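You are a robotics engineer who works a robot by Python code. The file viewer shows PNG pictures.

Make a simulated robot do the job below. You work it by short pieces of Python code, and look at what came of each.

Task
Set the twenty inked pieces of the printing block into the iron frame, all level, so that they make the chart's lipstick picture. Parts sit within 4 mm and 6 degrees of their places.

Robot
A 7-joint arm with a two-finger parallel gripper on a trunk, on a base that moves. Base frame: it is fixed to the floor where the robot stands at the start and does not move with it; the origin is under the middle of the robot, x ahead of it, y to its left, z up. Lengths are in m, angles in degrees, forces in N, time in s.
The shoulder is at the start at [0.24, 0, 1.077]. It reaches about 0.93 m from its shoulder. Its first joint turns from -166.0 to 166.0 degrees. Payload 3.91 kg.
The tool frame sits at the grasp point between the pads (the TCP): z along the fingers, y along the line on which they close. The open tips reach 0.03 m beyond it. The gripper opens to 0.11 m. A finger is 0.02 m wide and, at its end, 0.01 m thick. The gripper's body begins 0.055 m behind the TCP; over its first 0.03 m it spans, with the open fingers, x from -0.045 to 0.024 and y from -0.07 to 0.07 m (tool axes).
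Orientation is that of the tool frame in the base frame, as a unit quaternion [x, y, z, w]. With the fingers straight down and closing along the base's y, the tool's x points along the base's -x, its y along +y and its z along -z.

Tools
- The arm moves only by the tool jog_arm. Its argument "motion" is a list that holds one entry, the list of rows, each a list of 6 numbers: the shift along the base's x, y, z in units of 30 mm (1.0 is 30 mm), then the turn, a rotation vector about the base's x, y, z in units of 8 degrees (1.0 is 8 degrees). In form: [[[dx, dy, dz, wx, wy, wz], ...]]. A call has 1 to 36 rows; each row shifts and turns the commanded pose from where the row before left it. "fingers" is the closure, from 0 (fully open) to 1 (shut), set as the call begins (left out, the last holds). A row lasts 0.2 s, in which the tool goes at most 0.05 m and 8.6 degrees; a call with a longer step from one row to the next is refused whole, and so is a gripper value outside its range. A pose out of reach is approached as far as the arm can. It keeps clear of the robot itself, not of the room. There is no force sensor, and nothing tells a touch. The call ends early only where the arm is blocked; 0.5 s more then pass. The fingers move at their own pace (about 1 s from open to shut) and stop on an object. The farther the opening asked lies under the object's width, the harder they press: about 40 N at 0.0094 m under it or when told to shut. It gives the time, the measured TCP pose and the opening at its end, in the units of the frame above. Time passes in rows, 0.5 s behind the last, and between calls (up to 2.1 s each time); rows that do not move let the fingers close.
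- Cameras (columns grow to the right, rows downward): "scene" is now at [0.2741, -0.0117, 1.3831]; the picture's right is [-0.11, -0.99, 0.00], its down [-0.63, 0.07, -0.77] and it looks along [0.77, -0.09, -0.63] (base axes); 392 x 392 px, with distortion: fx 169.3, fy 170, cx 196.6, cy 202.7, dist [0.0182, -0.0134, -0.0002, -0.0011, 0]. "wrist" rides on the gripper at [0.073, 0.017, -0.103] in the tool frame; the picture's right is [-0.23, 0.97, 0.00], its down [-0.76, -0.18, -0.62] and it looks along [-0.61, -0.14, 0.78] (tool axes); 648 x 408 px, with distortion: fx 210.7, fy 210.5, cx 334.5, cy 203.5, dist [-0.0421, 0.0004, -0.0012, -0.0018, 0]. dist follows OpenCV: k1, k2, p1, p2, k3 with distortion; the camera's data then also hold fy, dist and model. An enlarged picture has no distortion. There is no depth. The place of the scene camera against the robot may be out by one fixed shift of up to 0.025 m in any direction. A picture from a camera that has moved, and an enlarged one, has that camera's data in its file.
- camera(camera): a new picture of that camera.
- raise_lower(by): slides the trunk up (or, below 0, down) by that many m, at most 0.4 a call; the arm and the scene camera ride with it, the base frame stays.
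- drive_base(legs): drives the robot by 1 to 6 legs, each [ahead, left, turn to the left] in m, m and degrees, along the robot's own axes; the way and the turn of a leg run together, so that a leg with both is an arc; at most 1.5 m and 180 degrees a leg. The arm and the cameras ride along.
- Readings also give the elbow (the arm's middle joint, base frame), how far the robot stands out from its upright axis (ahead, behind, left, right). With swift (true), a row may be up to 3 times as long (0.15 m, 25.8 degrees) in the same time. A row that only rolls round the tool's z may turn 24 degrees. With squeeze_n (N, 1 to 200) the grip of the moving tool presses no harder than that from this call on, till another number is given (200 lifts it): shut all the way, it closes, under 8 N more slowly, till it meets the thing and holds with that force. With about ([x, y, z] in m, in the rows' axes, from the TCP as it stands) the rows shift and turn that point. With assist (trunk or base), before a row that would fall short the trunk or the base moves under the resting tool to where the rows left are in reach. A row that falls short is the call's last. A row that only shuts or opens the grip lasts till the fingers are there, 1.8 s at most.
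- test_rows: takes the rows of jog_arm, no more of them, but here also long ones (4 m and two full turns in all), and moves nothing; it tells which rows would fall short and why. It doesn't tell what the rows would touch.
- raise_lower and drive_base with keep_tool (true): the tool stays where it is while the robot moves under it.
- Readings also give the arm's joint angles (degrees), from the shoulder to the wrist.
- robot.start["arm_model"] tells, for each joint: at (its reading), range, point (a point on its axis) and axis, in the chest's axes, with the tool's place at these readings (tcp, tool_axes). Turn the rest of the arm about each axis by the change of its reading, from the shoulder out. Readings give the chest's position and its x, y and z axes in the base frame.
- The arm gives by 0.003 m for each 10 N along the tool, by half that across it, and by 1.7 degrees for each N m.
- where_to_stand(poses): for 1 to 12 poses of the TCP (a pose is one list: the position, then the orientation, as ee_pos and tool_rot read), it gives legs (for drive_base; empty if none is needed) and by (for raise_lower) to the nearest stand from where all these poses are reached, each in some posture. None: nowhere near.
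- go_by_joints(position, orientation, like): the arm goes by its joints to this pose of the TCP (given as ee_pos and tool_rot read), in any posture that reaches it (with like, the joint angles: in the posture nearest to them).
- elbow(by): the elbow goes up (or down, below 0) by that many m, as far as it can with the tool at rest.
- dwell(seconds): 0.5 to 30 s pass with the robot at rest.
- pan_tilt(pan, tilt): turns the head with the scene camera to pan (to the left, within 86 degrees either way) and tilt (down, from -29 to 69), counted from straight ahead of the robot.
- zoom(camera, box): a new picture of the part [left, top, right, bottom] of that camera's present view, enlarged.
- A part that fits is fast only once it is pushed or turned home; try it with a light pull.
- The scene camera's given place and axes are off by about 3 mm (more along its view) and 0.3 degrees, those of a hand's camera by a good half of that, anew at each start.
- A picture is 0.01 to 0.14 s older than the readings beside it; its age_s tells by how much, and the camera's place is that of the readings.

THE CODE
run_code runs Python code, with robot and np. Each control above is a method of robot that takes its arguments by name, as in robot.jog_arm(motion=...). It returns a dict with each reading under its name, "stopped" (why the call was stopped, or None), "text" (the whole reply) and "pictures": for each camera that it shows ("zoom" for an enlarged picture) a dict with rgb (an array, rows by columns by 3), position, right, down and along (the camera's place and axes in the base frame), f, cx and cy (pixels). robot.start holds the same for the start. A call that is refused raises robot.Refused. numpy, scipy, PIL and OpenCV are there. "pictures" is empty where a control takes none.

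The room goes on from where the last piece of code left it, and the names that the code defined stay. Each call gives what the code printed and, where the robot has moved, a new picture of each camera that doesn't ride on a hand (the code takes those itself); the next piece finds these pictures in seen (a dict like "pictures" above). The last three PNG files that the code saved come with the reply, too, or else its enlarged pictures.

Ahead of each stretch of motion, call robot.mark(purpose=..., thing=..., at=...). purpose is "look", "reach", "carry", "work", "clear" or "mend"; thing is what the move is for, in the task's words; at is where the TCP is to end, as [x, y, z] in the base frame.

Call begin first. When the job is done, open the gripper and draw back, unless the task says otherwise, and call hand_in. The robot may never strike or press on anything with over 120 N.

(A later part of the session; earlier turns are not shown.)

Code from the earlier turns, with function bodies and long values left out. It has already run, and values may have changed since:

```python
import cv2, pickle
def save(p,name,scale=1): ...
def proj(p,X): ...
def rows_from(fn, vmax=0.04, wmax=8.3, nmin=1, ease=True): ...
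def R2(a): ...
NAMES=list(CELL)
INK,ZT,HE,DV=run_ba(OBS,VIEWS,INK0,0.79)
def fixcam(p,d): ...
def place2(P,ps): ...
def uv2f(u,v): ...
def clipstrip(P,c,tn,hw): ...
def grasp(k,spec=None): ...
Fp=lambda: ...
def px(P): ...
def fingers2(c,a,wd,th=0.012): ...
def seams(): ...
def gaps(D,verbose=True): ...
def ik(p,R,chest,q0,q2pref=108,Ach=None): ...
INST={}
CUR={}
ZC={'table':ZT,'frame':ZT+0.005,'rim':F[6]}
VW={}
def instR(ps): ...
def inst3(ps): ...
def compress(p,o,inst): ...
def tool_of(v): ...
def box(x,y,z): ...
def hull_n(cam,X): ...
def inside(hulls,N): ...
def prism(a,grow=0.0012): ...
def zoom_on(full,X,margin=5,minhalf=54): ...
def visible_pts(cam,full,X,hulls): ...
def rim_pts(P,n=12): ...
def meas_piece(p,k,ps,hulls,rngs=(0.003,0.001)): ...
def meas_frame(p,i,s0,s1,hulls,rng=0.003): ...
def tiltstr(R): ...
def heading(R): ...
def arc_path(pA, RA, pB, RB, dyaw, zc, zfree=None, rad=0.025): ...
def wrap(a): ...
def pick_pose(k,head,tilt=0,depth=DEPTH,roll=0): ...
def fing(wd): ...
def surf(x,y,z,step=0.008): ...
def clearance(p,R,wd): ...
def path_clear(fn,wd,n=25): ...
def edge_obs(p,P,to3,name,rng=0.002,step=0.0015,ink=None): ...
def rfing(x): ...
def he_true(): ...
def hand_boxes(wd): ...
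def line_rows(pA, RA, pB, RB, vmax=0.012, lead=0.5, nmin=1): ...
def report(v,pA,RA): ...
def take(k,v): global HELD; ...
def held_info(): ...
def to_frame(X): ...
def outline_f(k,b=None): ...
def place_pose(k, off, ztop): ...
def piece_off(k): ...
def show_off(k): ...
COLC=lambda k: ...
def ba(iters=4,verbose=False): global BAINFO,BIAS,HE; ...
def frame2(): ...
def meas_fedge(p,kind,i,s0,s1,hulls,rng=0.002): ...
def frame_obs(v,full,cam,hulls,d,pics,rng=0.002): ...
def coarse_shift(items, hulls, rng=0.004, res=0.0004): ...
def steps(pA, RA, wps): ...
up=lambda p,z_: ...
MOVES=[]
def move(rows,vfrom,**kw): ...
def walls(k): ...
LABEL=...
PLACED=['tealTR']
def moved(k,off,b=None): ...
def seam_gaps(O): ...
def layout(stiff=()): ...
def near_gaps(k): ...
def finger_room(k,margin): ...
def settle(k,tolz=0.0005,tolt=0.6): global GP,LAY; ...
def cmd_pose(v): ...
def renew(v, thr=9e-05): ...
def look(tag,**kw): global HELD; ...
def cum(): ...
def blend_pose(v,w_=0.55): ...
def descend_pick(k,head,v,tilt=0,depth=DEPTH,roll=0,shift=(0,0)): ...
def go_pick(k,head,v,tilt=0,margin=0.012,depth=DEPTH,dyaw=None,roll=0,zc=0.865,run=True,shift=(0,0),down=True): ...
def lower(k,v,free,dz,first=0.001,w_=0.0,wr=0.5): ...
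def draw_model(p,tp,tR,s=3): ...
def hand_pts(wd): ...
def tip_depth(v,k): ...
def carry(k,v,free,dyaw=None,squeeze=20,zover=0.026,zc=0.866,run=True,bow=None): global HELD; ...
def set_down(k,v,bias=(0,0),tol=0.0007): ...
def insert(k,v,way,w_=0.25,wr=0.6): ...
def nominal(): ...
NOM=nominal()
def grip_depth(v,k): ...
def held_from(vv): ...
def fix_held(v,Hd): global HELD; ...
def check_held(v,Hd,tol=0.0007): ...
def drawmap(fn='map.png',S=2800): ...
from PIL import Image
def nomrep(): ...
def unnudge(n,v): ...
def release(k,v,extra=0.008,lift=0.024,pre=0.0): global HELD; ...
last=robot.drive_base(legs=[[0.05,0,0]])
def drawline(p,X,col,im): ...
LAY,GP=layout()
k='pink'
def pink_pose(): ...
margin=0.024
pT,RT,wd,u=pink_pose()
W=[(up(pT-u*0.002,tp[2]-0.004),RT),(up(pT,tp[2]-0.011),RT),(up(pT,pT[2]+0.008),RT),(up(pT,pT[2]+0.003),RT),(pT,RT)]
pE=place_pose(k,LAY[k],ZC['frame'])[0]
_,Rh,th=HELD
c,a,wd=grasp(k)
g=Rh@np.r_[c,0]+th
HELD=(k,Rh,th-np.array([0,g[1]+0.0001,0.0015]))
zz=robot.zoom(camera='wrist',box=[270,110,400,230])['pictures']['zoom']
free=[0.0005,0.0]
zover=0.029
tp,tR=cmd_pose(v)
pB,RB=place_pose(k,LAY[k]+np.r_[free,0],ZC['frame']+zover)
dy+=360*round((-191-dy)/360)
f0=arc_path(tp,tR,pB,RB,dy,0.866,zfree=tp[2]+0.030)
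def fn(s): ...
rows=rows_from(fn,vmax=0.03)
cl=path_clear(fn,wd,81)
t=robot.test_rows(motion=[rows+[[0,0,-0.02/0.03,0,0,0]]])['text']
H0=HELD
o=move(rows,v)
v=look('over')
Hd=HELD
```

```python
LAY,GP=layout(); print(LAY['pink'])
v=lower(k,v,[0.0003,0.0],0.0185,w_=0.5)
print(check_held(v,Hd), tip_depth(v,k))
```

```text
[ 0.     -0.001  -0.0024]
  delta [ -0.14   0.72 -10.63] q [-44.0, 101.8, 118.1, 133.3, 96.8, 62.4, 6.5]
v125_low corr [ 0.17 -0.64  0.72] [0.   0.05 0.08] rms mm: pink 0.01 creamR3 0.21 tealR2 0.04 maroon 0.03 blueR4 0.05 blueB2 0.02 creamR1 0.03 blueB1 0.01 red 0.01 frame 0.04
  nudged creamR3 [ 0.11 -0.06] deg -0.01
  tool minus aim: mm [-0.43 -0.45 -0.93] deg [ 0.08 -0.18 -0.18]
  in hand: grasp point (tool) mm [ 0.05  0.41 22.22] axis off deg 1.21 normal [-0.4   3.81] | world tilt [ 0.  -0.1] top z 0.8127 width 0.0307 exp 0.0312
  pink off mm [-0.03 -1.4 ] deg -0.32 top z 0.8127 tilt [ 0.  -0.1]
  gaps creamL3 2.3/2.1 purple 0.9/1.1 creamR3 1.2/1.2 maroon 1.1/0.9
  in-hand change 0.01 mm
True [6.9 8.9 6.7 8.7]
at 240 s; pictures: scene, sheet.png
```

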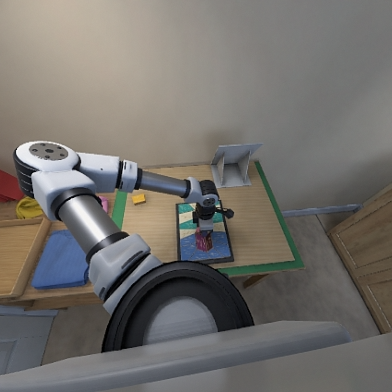

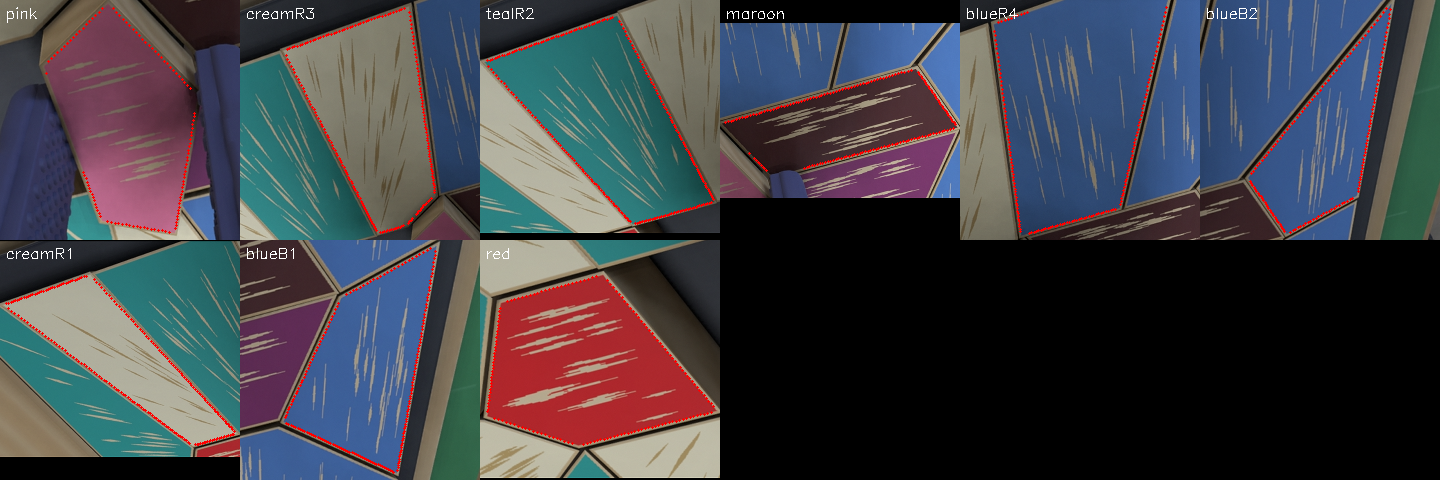

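```python
unnudge('creamR3',v)
d=0.0069; f_=[-0.0007,-0.0003]
v=insert(k,v,[([0.0,-0.0002],0.015),([-0.0003,-0.0003],0.0115),(f_,d+0.0015)],w_=0.25)
print(check_held(v,Hd), tip_depth(v,k))
```

```text
creamR3 back to creamR3@f46
  delta [-0.76 -0.09 -9.31] q [-43.6, 101.0, 119.3, 132.7, 98.1, 62.0, 6.3]
v126_in corr [ 0.83  0.1  -0.07] [ 0.04 -0.07  0.14] rms mm: pink 0.01 tealR2 0.03 creamR3 0.06 blueR4 0.04 blueB2 0.01 creamR1 0.03 maroon 0.02 blueB1 0.02 red 0.01 frame 0.03
  tool minus aim: mm [ 1.12 -0.16  0.66] deg [-0.02 -0.2  -0.28]
  in hand: grasp point (tool) mm [ 0.03  0.4  22.26] axis off deg 1.20 normal [-0.38  3.8 ] | world tilt [ 0.01 -0.2 ] top z 0.8042 width 0.0307 exp 0.0312
  pink off mm [ 0.54 -1.38] deg -0.43 top z 0.8042 tilt [ 0.01 -0.2 ]
  gaps creamL3 2.0/1.8 purple 1.4/1.7 creamR3 0.8/0.8 maroon 1.7/1.4
  in-hand change 0.05 mm
True [6.9 8.8 6.7 8.6]
at 241 s; pictures: scene, sheet.png
```

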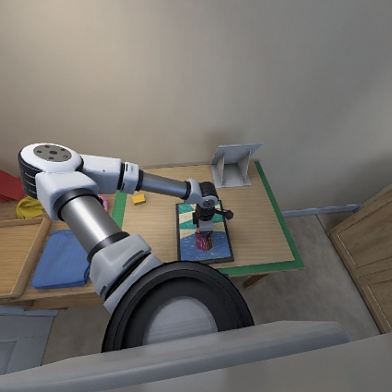

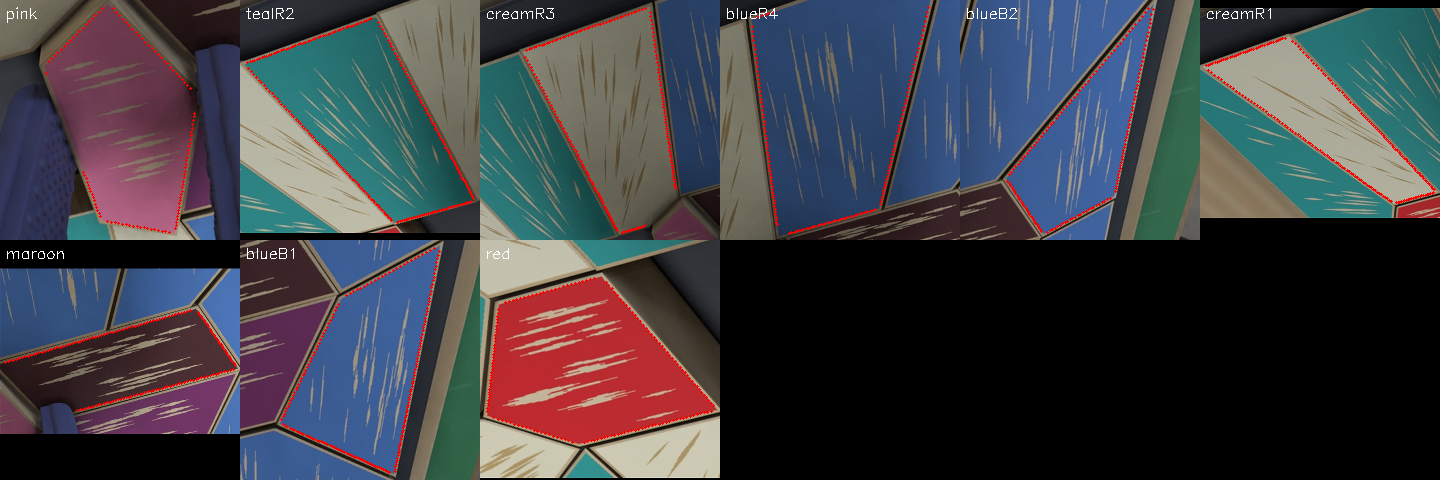

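```python
v=insert(k,v,[([-0.0006,-0.0003],d+0.0016)],w_=0.15,wr=0.3)
ok=check_held(v,Hd); print(tip_depth(v,k))
o,z_=piece_off(k); print('tip clearance',z_-ZC['frame']-d)
if ok and z_-ZC['frame']-d>0.0007:
    v=release(k,v,extra=0.006,lift=0.02); settle(k)
    print([(a_,b_,round(float(g),2)) for a_,b_,g in GP if a_ not in PLACED or (b_ in NAMES and b_ not in PLACED)])
```

```text
delta [-0.93  0.04 -0.48] q [-43.5, 100.9, 119.5, 132.7, 98.3, 61.9, 6.1]
v127_in corr [ 0.19  0.35 -0.39] [ 0.04 -0.04 -0.09] rms mm: pink 0.01 creamR3 0.05 tealR2 0.03 blueR4 0.04 blueB2 0.02 creamR1 0.03 maroon 0.02 blueB1 0.02 blueBR 0.02 frame 0.03
  tool minus aim: mm [ 0.21  0.06 -0.63] deg [-0.01 -0.17 -0.25]
  in hand: grasp point (tool) mm [ 0.04  0.4  22.25] axis off deg 1.20 normal [-0.38  3.79] | world tilt [-0.01 -0.17] top z 0.8031 width 0.0307 exp 0.0312
  pink off mm [-0.3  -1.22] deg -0.39 top z 0.8031 tilt [-0.01 -0.17]
  gaps creamL3 2.3/2.0 purple 0.6/0.8 creamR3 1.4/1.3 maroon 1.0/0.7
  in-hand change 0.04 mm
[6.9 8.8 6.7 8.7]
tip clearance 0.0009689357346474199
v128_left corr [0.76 0.24 0.48] [-0.03  0.02 -0.03] rms mm: pink 0.00 creamR3 0.04 maroon 0.03 blueR4 0.05 tealR2 0.03 blueB2 0.01 creamR1 0.03 purple 0.01 blueB1 0.02 blueBR 0.02 red 0.02 frame 0.03
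  pink off mm [-0.26 -1.19] deg 0.06 top z 0.7952 tilt [ 0.1  -0.11]
  level pink dz -0.05 mm, tilt 0.11
  gaps creamL3 2.3/2.2 purple 0.7/0.7 creamR3 1.2/1.3 maroon 1.0/0.9
[('red', 'yellow', 1.01), ('red', 'yellow', 0.95), ('tealL2', 'yellow', 0.82), ('tealL2', 'yellow', 0.96), ('tealR2', 'yellow', 0.98), ('tealR2', 'yellow', 0.96), ('pink', 'yellow', 1.0), ('pink', 'yellow', 0.96), ('creamR3', 'yellow', 1.37), ('creamR3', 'yellow', 1.35)]
at 243 s; pictures: scene, sheet.png
```

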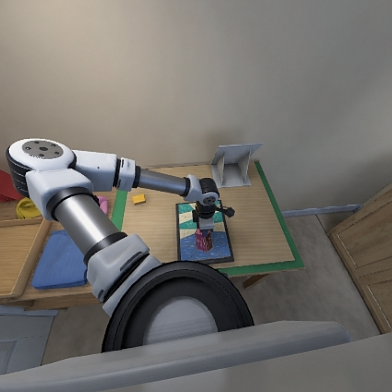

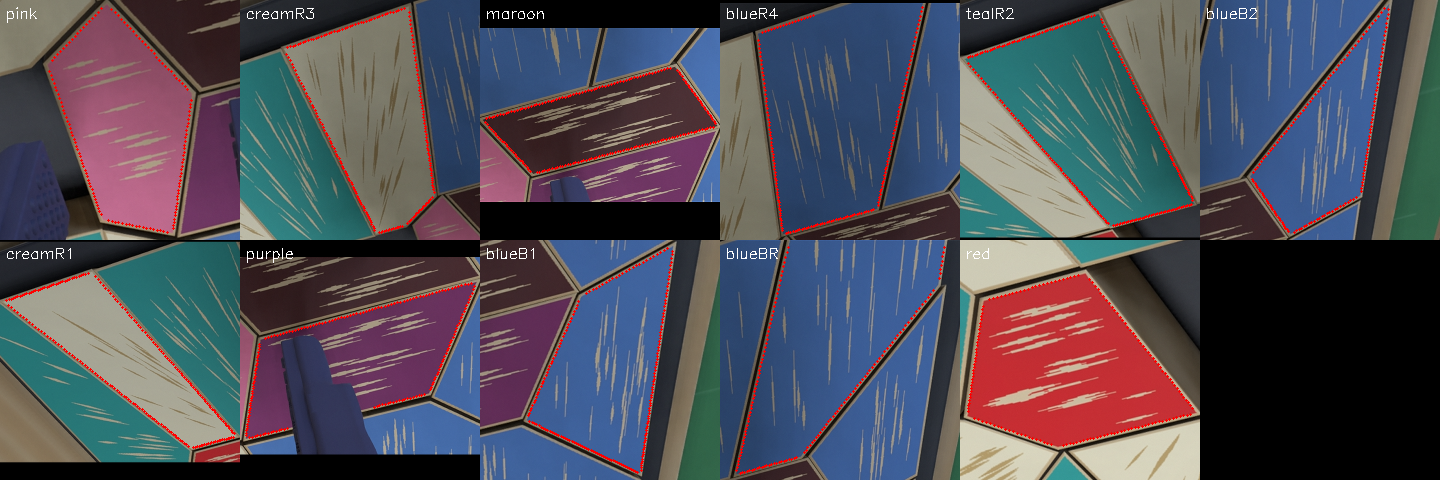

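```python
k='yellow'
v=go_pick(k,-80,v,depth=0.0066)
carry(k,v,[0.0,0.0],zover=0.028,dyaw=-102,run=False); print(tip_depth(v,k))
Image.fromarray(VW[v]['full']['rgb']).resize((1296,816)).save('wristnow.png')
```

```text
yellow pick [1.095 0.12  0.813] turn 13 12 rows; clear [0.211 0.174] [0.286 0.174] finger room (9, None) every row is in reach
  q [-59.7, 97.7, 116.8, 87.6, 80.4, 63.8, 56.1]
v129_hover corr [-0.42 -0.25  0.92] [0.01 0.   0.01] rms mm: yellow 0.00
  tool minus aim: mm [ 1.5   0.21 -1.99] deg [ 0.07 -0.16 -0.18]
v130_down corr [-0.37  0.51 -0.29] [ 0.01 -0.   -0.02] rms mm: yellow 0.01
  tool minus aim: mm [0.08 0.13 0.2 ] deg [ 0.15 -0.17 -0.11]
  in hand: grasp point (tool) mm [ 0.16  0.18 23.59] axis off deg 0.11 normal [-0.12 -0.19] | world tilt [0. 0.] top z 0.7893 width 0.0552 exp 0.0433
yellow carry to [ 0.923 -0.157  0.847] turn -102 15 rows; clear [0.191 0.174] every row is in reach
[6.5 6.3 6.5 6.3]
at 247 s; pictures: scene, sheet.png, wristnow.png
```

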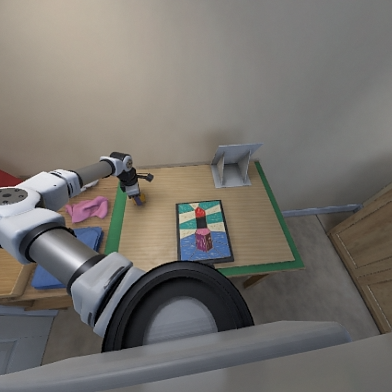

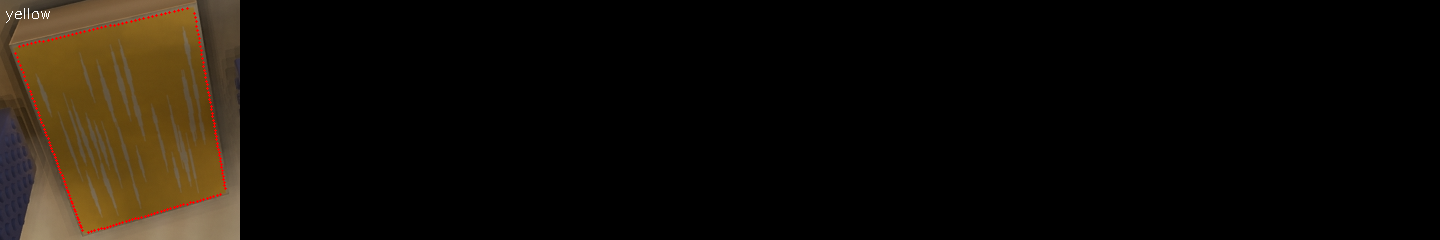

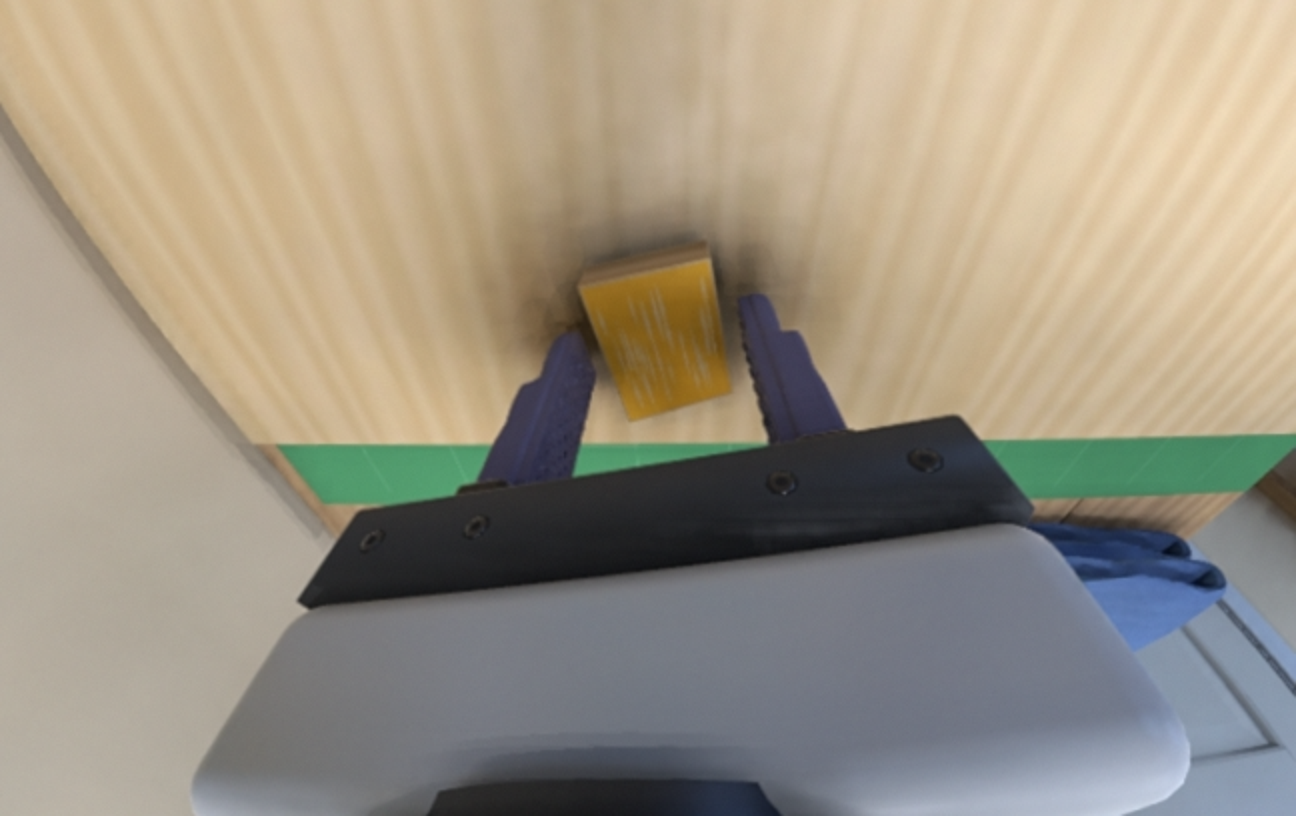

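```python
v=carry(k,v,[0.0,0.0],zover=0.028,dyaw=-102); Hd=HELD
Image.fromarray(VW[v]['full']['rgb']).resize((1296,816)).save('wristnow.png')
```

```text
yellow carry to [ 0.923 -0.157  0.847] turn -102 15 rows; clear [0.191 0.174] every row is in reach
  q [-45.9, 102.0, 115.2, 129.4, 97.0, 62.6, 99.9] 0.0423
v131_over corr [ 0.68 -0.68  0.78] [-0.08  0.04 -0.04] rms mm: yellow 0.00 pink 0.01 creamL3 0.02 blueR4 0.04 creamR3 0.03 maroon 0.02 purple 0.03 tealL2 0.04 blueL4 0.03 frame 0.06
  tool minus aim: mm [1.97 2.02 0.33] deg [-0.19 -0.11 -0.2 ]
  in hand: grasp point (tool) mm [-0.28 -0.09 23.89] axis off deg 0.09 normal [-0.03 -0.27] | world tilt [-0.12 -0.2 ] top z 0.8233 width 0.0423 exp 0.0433
  yellow off mm [2.26 2.07] deg -0.29 top z 0.8233 tilt [-0.12 -0.2 ]
  gaps red -1.5/-1.8 tealL2 -1.1/-1.2 tealR2 3.0/2.9 pink 3.5/3.3 creamR3 3.5/3.4
at 251 s; pictures: scene, sheet.png, wristnow.png
```

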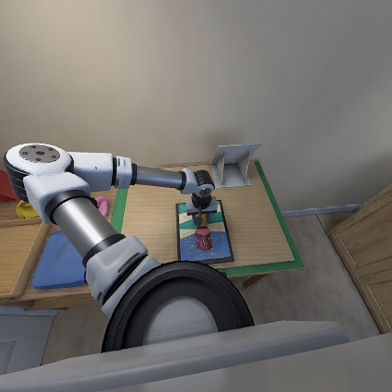

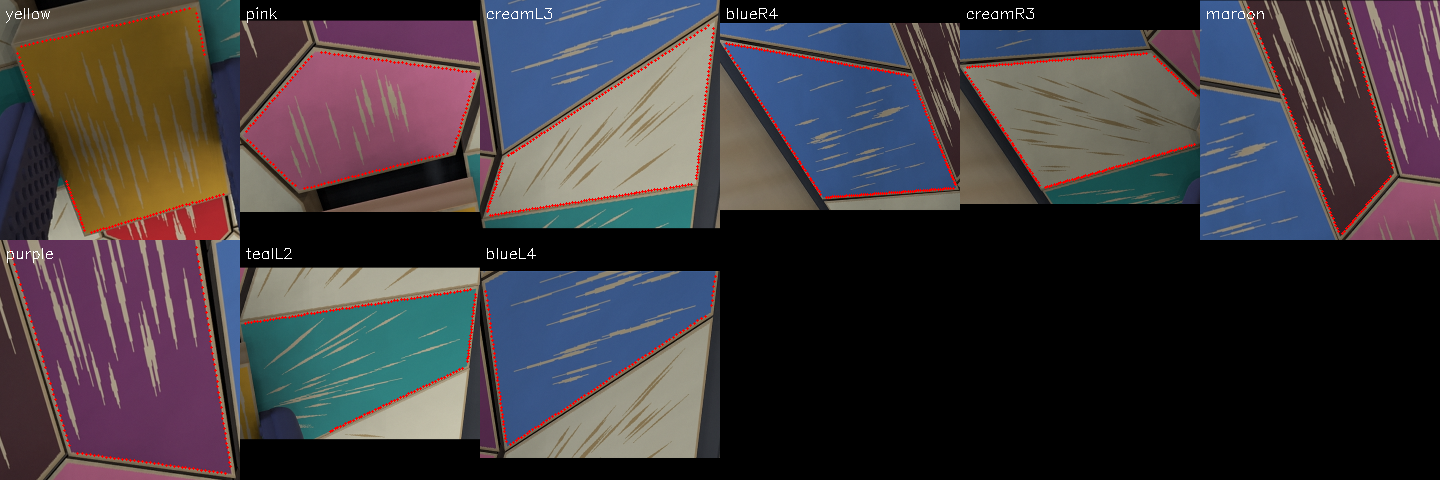

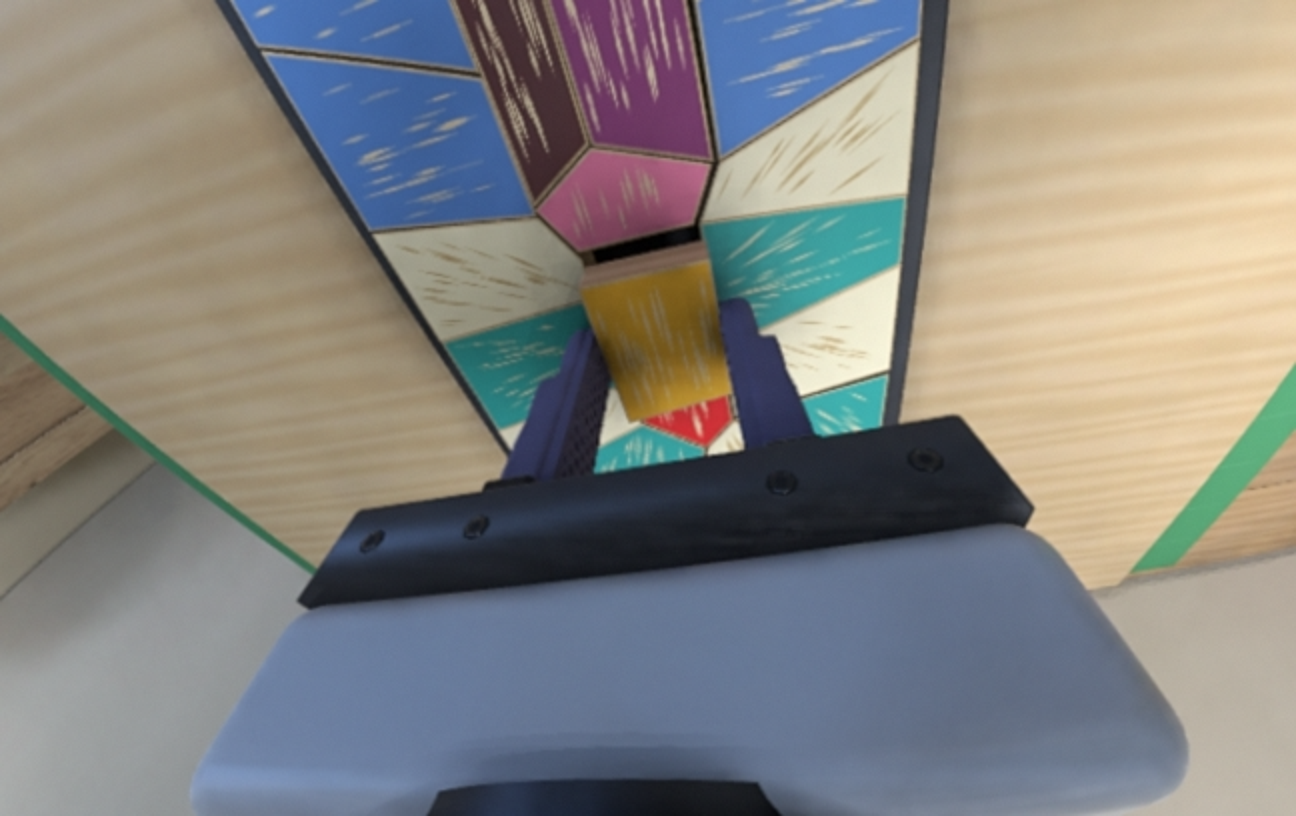

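```python
LAY,GP=layout(); print(LAY['yellow'])
v=lower(k,v,[0.0,0.0],0.0208,w_=0.5)
print(check_held(v,Hd), tip_depth(v,k))
```

```text
[-0.0002  0.0001 -0.0011]
  delta [-1.56 -1.05 -7.09] q [-45.3, 101.3, 116.2, 129.4, 98.3, 62.4, 98.9]
v132_low corr [-0.2   0.39 -0.2 ] [-0.03  0.02 -0.04] rms mm: yellow 0.00 pink 0.00 creamL3 0.02 blueR4 0.04 tealL2 0.03 maroon 0.03 purple 0.03 blueL4 0.02 creamR3 0.03 frame 0.08
  tool minus aim: mm [-0.28 -0.1   0.19] deg [-0.09 -0.24 -0.15]
  in hand: grasp point (tool) mm [-0.29 -0.09 23.9 ] axis off deg 0.09 normal [-0.03 -0.27] | world tilt [-0.09 -0.24] top z 0.8162 width 0.0423 exp 0.0433
  yellow off mm [-0.32 -0.08] deg -0.22 top z 0.8162 tilt [-0.09 -0.24]
  gaps red 1.3/1.1 tealL2 1.0/1.0 tealR2 0.9/0.7 pink 0.9/0.7 creamR3 1.3/1.2
  in-hand change 0.02 mm
True [6.3 6.  6.2 5.9]
at 252 s; pictures: scene, sheet.png
```

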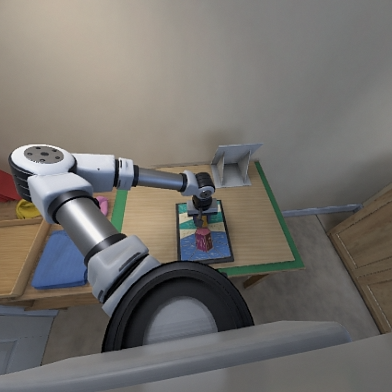

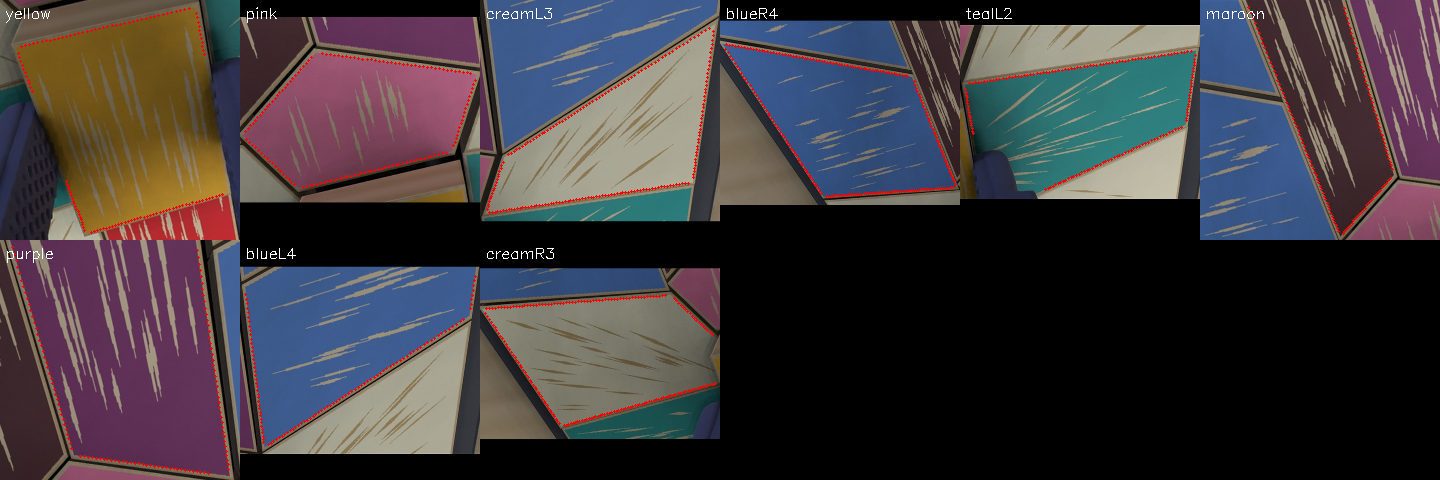

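```python
d=grip_depth(v,k); f_=[0.0,0.0]
v=insert(k,v,[(f_,0.0185),(f_,0.0145),(f_,0.0105),(f_,d+0.0015)],w_=0.25)
print(check_held(v,Hd), tip_depth(v,k))
o,z_=piece_off(k); print('tip clearance',z_-ZC['frame']-d)
```

```text
delta [  0.42   0.29 -13.08] q [-44.8, 100.0, 117.9, 128.6, 100.2, 61.7, 98.5]
v133_in corr [ 0.28  0.14 -0.03] [-0.04  0.02 -0.02] rms mm: yellow 0.00 creamL3 0.01 blueR4 0.04 pink 0.10 purple 0.03 maroon 0.01 creamR3 0.02 blueL4 0.02 tealL2 0.03 frame 0.05
  nudged pink [-0.14  0.01] deg -0.28
  tool minus aim: mm [0.07 0.46 0.04] deg [-0.09 -0.23 -0.14]
  in hand: grasp point (tool) mm [-0.29 -0.09 23.91] axis off deg 0.09 normal [-0.02 -0.27] | world tilt [-0.09 -0.24] top z 0.8031 width 0.0423 exp 0.0433
  yellow off mm [0.   0.49] deg -0.20 top z 0.8031 tilt [-0.09 -0.24]
  gaps red 0.9/0.7 tealL2 0.4/0.5 tealR2 1.4/1.3 pink 1.3/1.3 creamR3 1.9/1.8
  in-hand change 0.02 mm
True [6.3 6.  6.2 5.9]
tip clearance 0.0015221981135571105
at 253 s; pictures: scene, sheet.png
```

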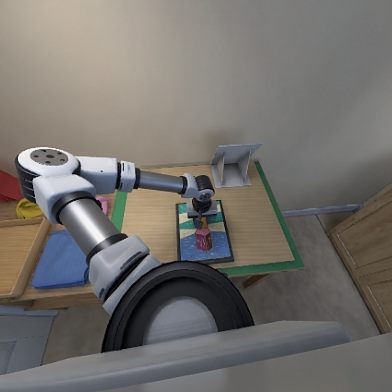

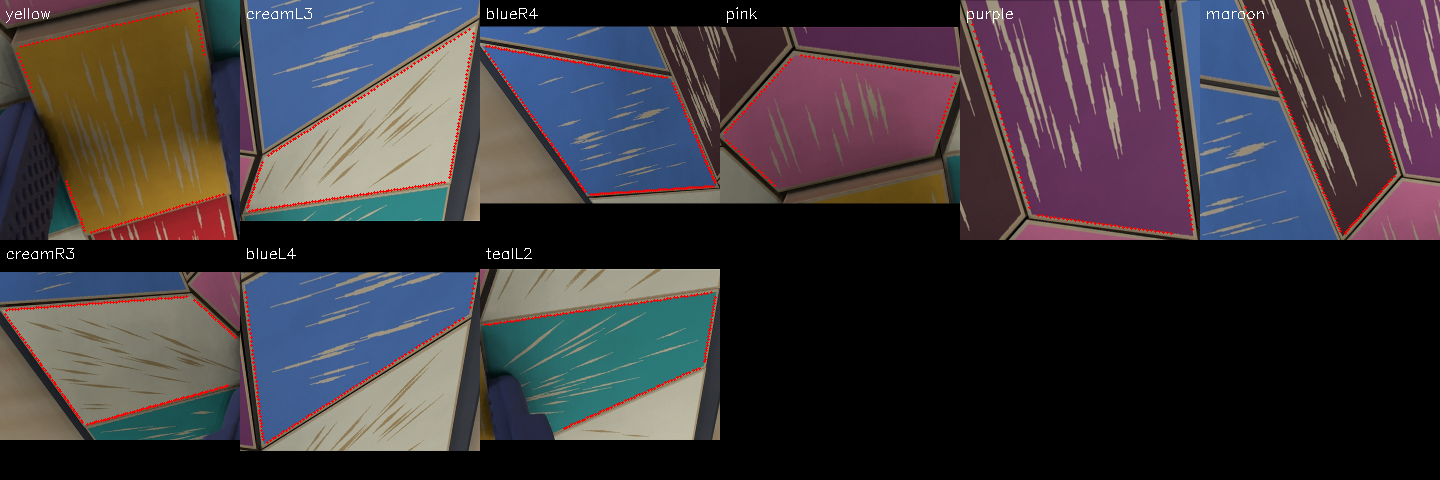

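```python
v=release(k,v,extra=0.006,lift=0.02); settle(k); nomrep()
Image.fromarray(VW[v]['full']['rgb']).resize((1296,816)).save('wristnow.png')
```

```text
v134_left corr [ 0.24 -1.25  0.05] [ 0.02 -0.05  0.05] rms mm: yellow 0.00 pink 0.01 creamL3 0.01 blueR4 0.04 creamR3 0.02 tealL2 0.07 blueL4 0.02 maroon 0.02 purple 0.01 red 0.01 creamL1 0.03 frame 0.09
  yellow off mm [-0.25  0.97] deg -0.23 top z 0.7953 tilt [ 0.04 -0.01]
  level yellow dz 0.01 mm, tilt 0.04
  gaps red 1.1/0.9 tealL2 -0.0/-0.0 tealR2 1.9/1.8 pink 1.0/1.0 creamR3 2.3/2.3
tealTR   dX 0.67 dY -0.68 |0.95| deg 0.00  z 0.7953
creamR1  dX 1.27 dY -0.80 |1.50| deg -0.02  z 0.7953
tealR2   dX 1.70 dY -0.35 |1.74| deg 0.02  z 0.7953
blueBL   dX -0.47 dY 0.43 |0.64| deg 0.29  z 0.7953
blueL4   dX -0.32 dY 0.55 |0.63| deg -0.05  z 0.7953
creamL3  dX -0.41 dY 0.53 |0.67| deg -0.07  z 0.7953
creamR3  dX 2.12 dY -0.67 |2.22| deg -0.01  z 0.7953
tealTL   dX -0.18 dY -0.41 |0.44| deg -1.02  z 0.7953
creamL1  dX -1.50 dY 0.55 |1.60| deg -0.16  z 0.7953
blueBR   dX 1.41 dY -0.50 |1.50| deg -0.19  z 0.7953
tealL2   dX -1.11 dY 0.37 |1.17| deg -0.24  z 0.7953
blueR4   dX 1.91 dY -0.56 |1.99| deg -0.29  z 0.7953
blueB2   dX -0.32 dY -1.02 |1.07| deg 0.07  z 0.7953
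blueB1   dX -0.16 dY -0.56 |0.58| deg 0.17  z 0.7952
creamT   dX 0.20 dY 0.30 |0.36| deg -0.39  z 0.7953
maroon   dX -0.88 dY -1.02 |1.35| deg -0.08  z 0.7953
purple   dX -0.34 dY -1.16 |1.21| deg 0.47  z 0.7953
red      dX 0.27 dY -0.18 |0.32| deg -0.05  z 0.7953
pink     dX -0.64 dY -1.33 |1.48| deg -0.12  z 0.7953
yellow   dX -0.27 dY 0.95 |0.99| deg -0.24  z 0.7953
at 255 s; pictures: scene, sheet.png, wristnow.png
```

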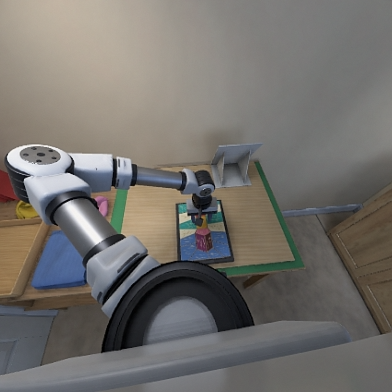

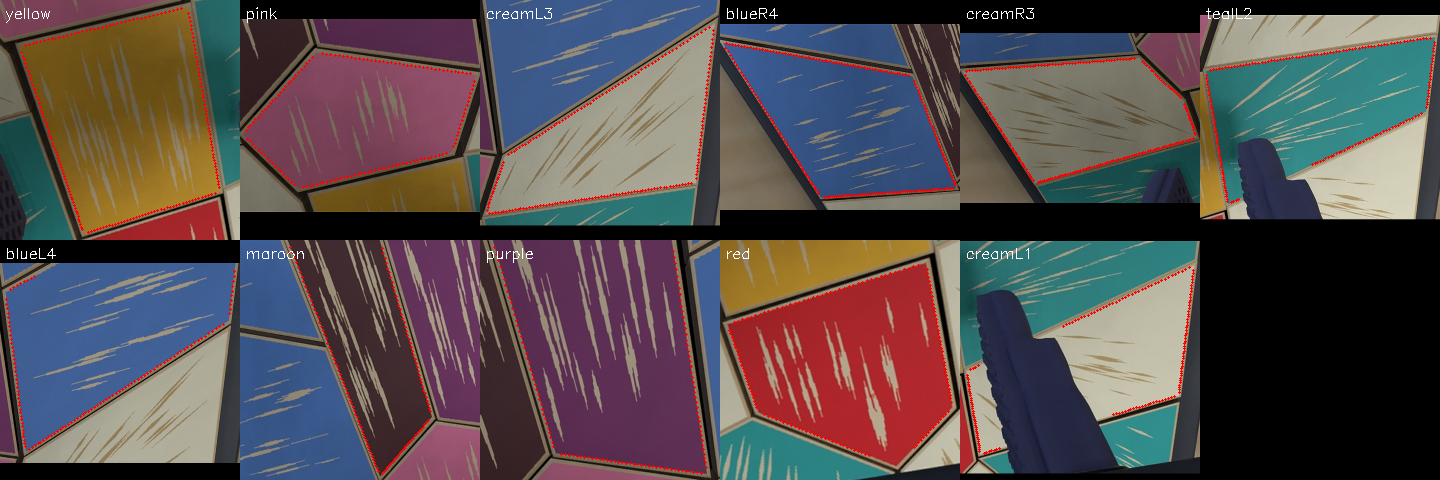

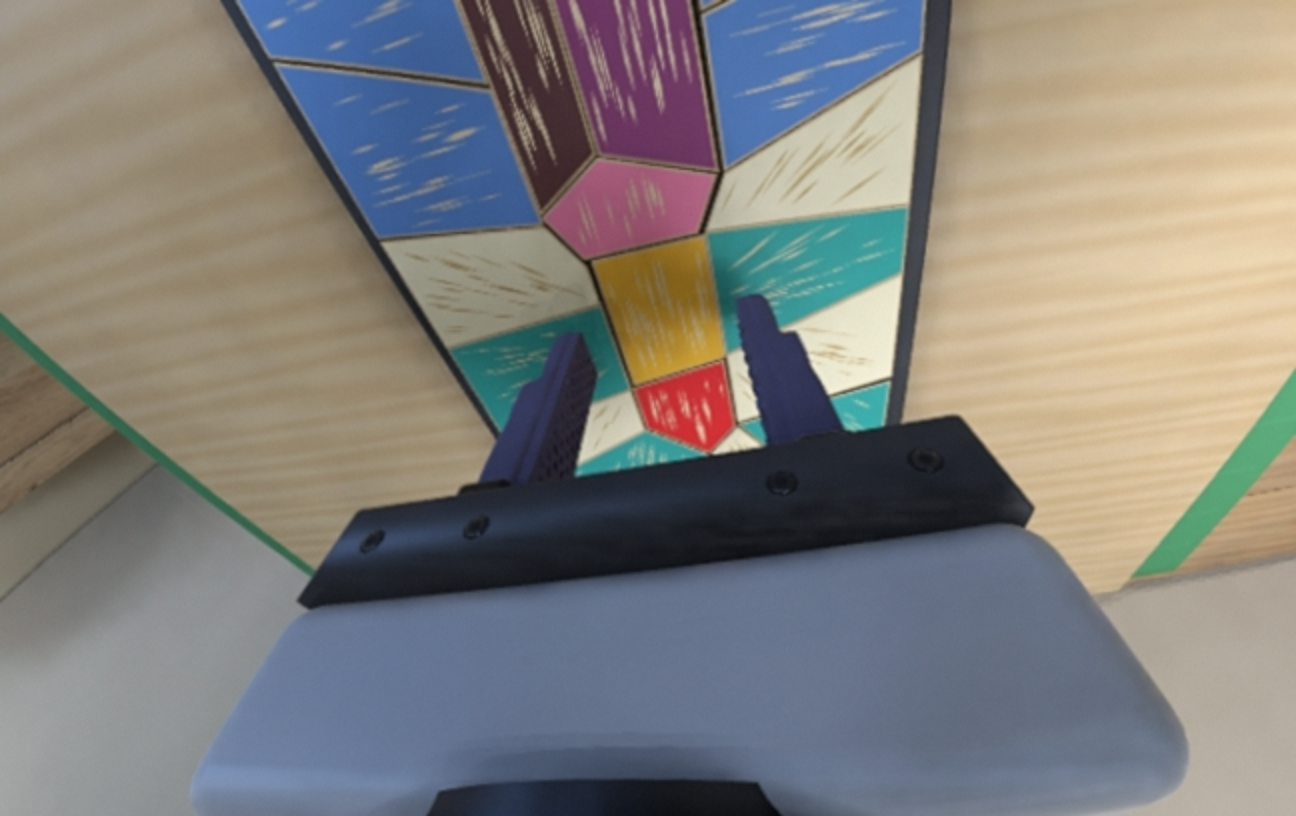

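```python
tp,tR=cmd_pose(v); pB=np.array([0.878,-0.160,0.975])
def fn(s): return tp+np.r_[(pB-tp)[:2]*s**2,(pB-tp)[2]*s],tR
rows=rows_from(fn,vmax=0.03); t=robot.test_rows(motion=[rows])['text']; print(len(rows),t)
assert t=='every row is in reach'
robot.mark(purpose='clear', thing='printing block in the iron frame', at=pB.tolist())
o=move(rows,v,fingers=0.0); print(o['text'])
full=robot.camera(camera='wrist')['pictures']['wrist']
Image.fromarray(full['rgb']).resize((1296,816)).save('wristnow.png')
```

```text
6 every row is in reach
t: 257.0
ee_pos: [0.877, -0.1591, 0.9761]
tool_rot: [0.016, 1.0, -0.003, 0.003]
gripper_width: 0.11
joint angles: [-54.8, 109.0, 93.0, 140.4, 80.1, 73.2, 98.5]
elbow: [0.8021, 0.1818, 1.2785]
joints allow a turn about the tool's z of: [70.0, -270.0]
trunk travel left (down, up): [-0.676, 0.007]
robot x, y, heading: [0.3355, -0.0826, 0.3]
stands out: [0.585, 0.34, 0.34, 0.34]
chest position: [0.4768, -0.0773, 1.162]
chest axes: [[1.0, 0.0061, -0.0001], [-0.0061, 1.0, 0.0], [0.0001, 0.0, 1.0]]
head pan, tilt: [-7.9, 56.0]
at 257 s; pictures: scene, wristnow.png
```

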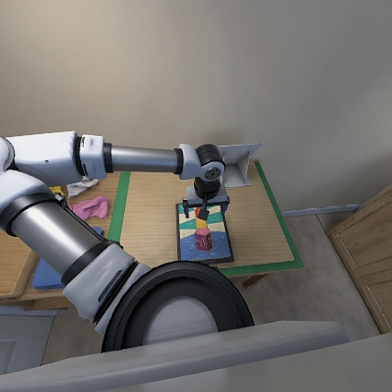

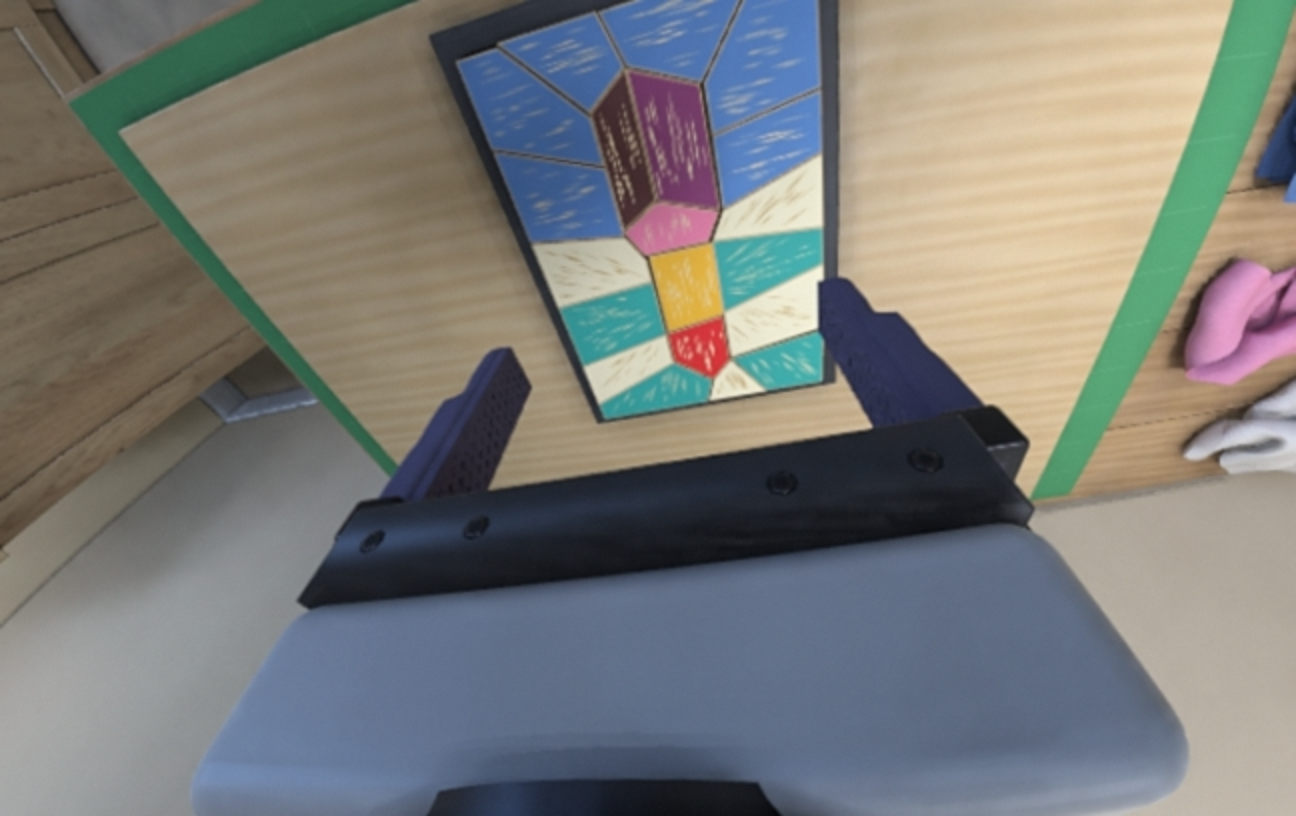

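```python
v=look('final',maxn=20)
# let every piece's height and tilt go free, so that the pictures alone tell whether it is level
for n in NAMES: INST[CUR[n]]['free']=True
keep=INST[CUR['tealTR']]; keep['free']=False
ba(4)
for n in NAMES:
    o,z_=piece_off(n); e=o-NOM[n]; seen_=sum(ob[0]==CUR[n] for ob in VW[v]['obs'])
    print('%-8s off %.2f mm  turn %5.2f deg  top %+.2f mm  tilt %.2f deg  (edge samples now %d)'%(n,np.hypot(*e[:2])*1000,np.degrees(e[2]),(z_-ZC['frame'])*1000,np.degrees(np.hypot(*INST[CUR[n]]['pose'][4:6])),seen_))
print({c:round(float(z),4) for c,z in ZC.items()}, frame2())
# rectified view
d_=VW[v]['d']+HE; f=frame2(); S=4500; Wd,Hh=int(0.225*S),int(0.295*S)
uu,vv_=np.meshgrid(np.arange(Wd),np.arange(Hh)); P=np.c_[((Hh/2-vv_)/S).ravel(),((Wd/2-uu)/S).ravel()]
X=np.c_[P@R2(f[2]).T+f[:2],np.full(len(P),ZC['frame'])]; out=np.zeros((Hh*Wd,3),np.uint8)
for box_ in ([205,0,430,215],[215,0,425,125],[250,105,425,215]):
    z=robot.zoom(camera='wrist',box=box_)['pictures']['zoom']; p=fixcam(z,d_); uv=proj(p,X)
    ok=(uv[:,0]>0)&(uv[:,1]>0)&(uv[:,0]<z['rgb'].shape[1]-1)&(uv[:,1]<z['rgb'].shape[0]-1)
    im=cv2.remap(z['rgb'],uv[:,0].reshape(Hh,Wd).astype(np.float32),uv[:,1].reshape(Hh,Wd).astype(np.float32),cv2.INTER_CUBIC).reshape(-1,3); out[ok]=im[ok]
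out=out.reshape(Hh,Wd,3); ch_=np.array(Image.open('chart.png').convert('RGB').resize((int(1050*Hh/1392),Hh)))
save(np.hstack([out,ch_]),'final.png')
zs=robot.zoom(camera='scene',box=[150,130,300,280])['pictures']['zoom']; save(zs,'e1.png',2)
```

```text
v135_final corr [-0.24  0.35 -0.33] [-0.06 -0.14  0.05] rms mm: purple 0.04 maroon 0.02 blueB2 0.02 blueL4 0.02 pink 0.05 blueBR 0.03 creamL3 0.03 blueR4 0.04 creamR3 0.05 yellow 0.06 tealL2 0.06 tealR2 0.15 blueB1 0.02 red 0.07 creamR1 0.06 blueBL 0.05 creamT 0.02 tealTR 0.06 creamL1 0.03 tealTL 0.04 frame 0.06
  nudged tealR2 [-0.01 -0.2 ] deg -0.08
tealTL   off 0.43 mm  turn -1.04 deg  top +0.00 mm  tilt 0.06 deg  (edge samples now 8)
creamT   off 0.36 mm  turn -0.39 deg  top -0.03 mm  tilt 0.06 deg  (edge samples now 8)
tealTR   off 0.95 mm  turn  0.00 deg  top -0.01 mm  tilt 0.01 deg  (edge samples now 10)
red      off 0.33 mm  turn -0.04 deg  top +0.02 mm  tilt 0.04 deg  (edge samples now 10)
creamL1  off 1.59 mm  turn -0.15 deg  top -0.02 mm  tilt 0.06 deg  (edge samples now 8)
creamR1  off 1.50 mm  turn -0.02 deg  top +0.01 mm  tilt 0.02 deg  (edge samples now 8)
tealL2   off 1.17 mm  turn -0.23 deg  top +0.00 mm  tilt 0.06 deg  (edge samples now 8)
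yellow   off 1.00 mm  turn -0.22 deg  top +0.02 mm  tilt 0.05 deg  (edge samples now 8)
tealR2   off 1.83 mm  turn -0.09 deg  top -0.08 mm  tilt 0.23 deg  (edge samples now 8)
creamL3  off 0.69 mm  turn -0.11 deg  top -0.01 mm  tilt 0.12 deg  (edge samples now 8)
pink     off 1.48 mm  turn -0.04 deg  top +0.13 mm  tilt 0.30 deg  (edge samples now 10)
creamR3  off 2.22 mm  turn -0.01 deg  top +0.02 mm  tilt 0.00 deg  (edge samples now 10)
blueL4   off 0.64 mm  turn -0.05 deg  top -0.01 mm  tilt 0.01 deg  (edge samples now 8)
purple   off 1.20 mm  turn  0.46 deg  top +0.03 mm  tilt 0.08 deg  (edge samples now 8)
maroon   off 1.35 mm  turn -0.08 deg  top +0.05 mm  tilt 0.12 deg  (edge samples now 8)
blueR4   off 2.00 mm  turn -0.30 deg  top +0.02 mm  tilt 0.02 deg  (edge samples now 8)
blueBL   off 0.64 mm  turn  0.29 deg  top -0.03 mm  tilt 0.03 deg  (edge samples now 8)
blueB1   off 0.58 mm  turn  0.17 deg  top -0.07 mm  tilt 0.09 deg  (edge samples now 8)
blueB2   off 1.07 mm  turn  0.07 deg  top -0.01 mm  tilt 0.07 deg  (edge samples now 8)
blueBR   off 1.50 mm  turn -0.18 deg  top +0.01 mm  tilt 0.03 deg  (edge samples now 10)
{'table': 0.7893, 'frame': 0.7953, 'rim': 0.7831, 'floor': 0.7756} [ 0.8975 -0.156  -0.0331]
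at 257 s; pictures: sheet.png, e1.png
```

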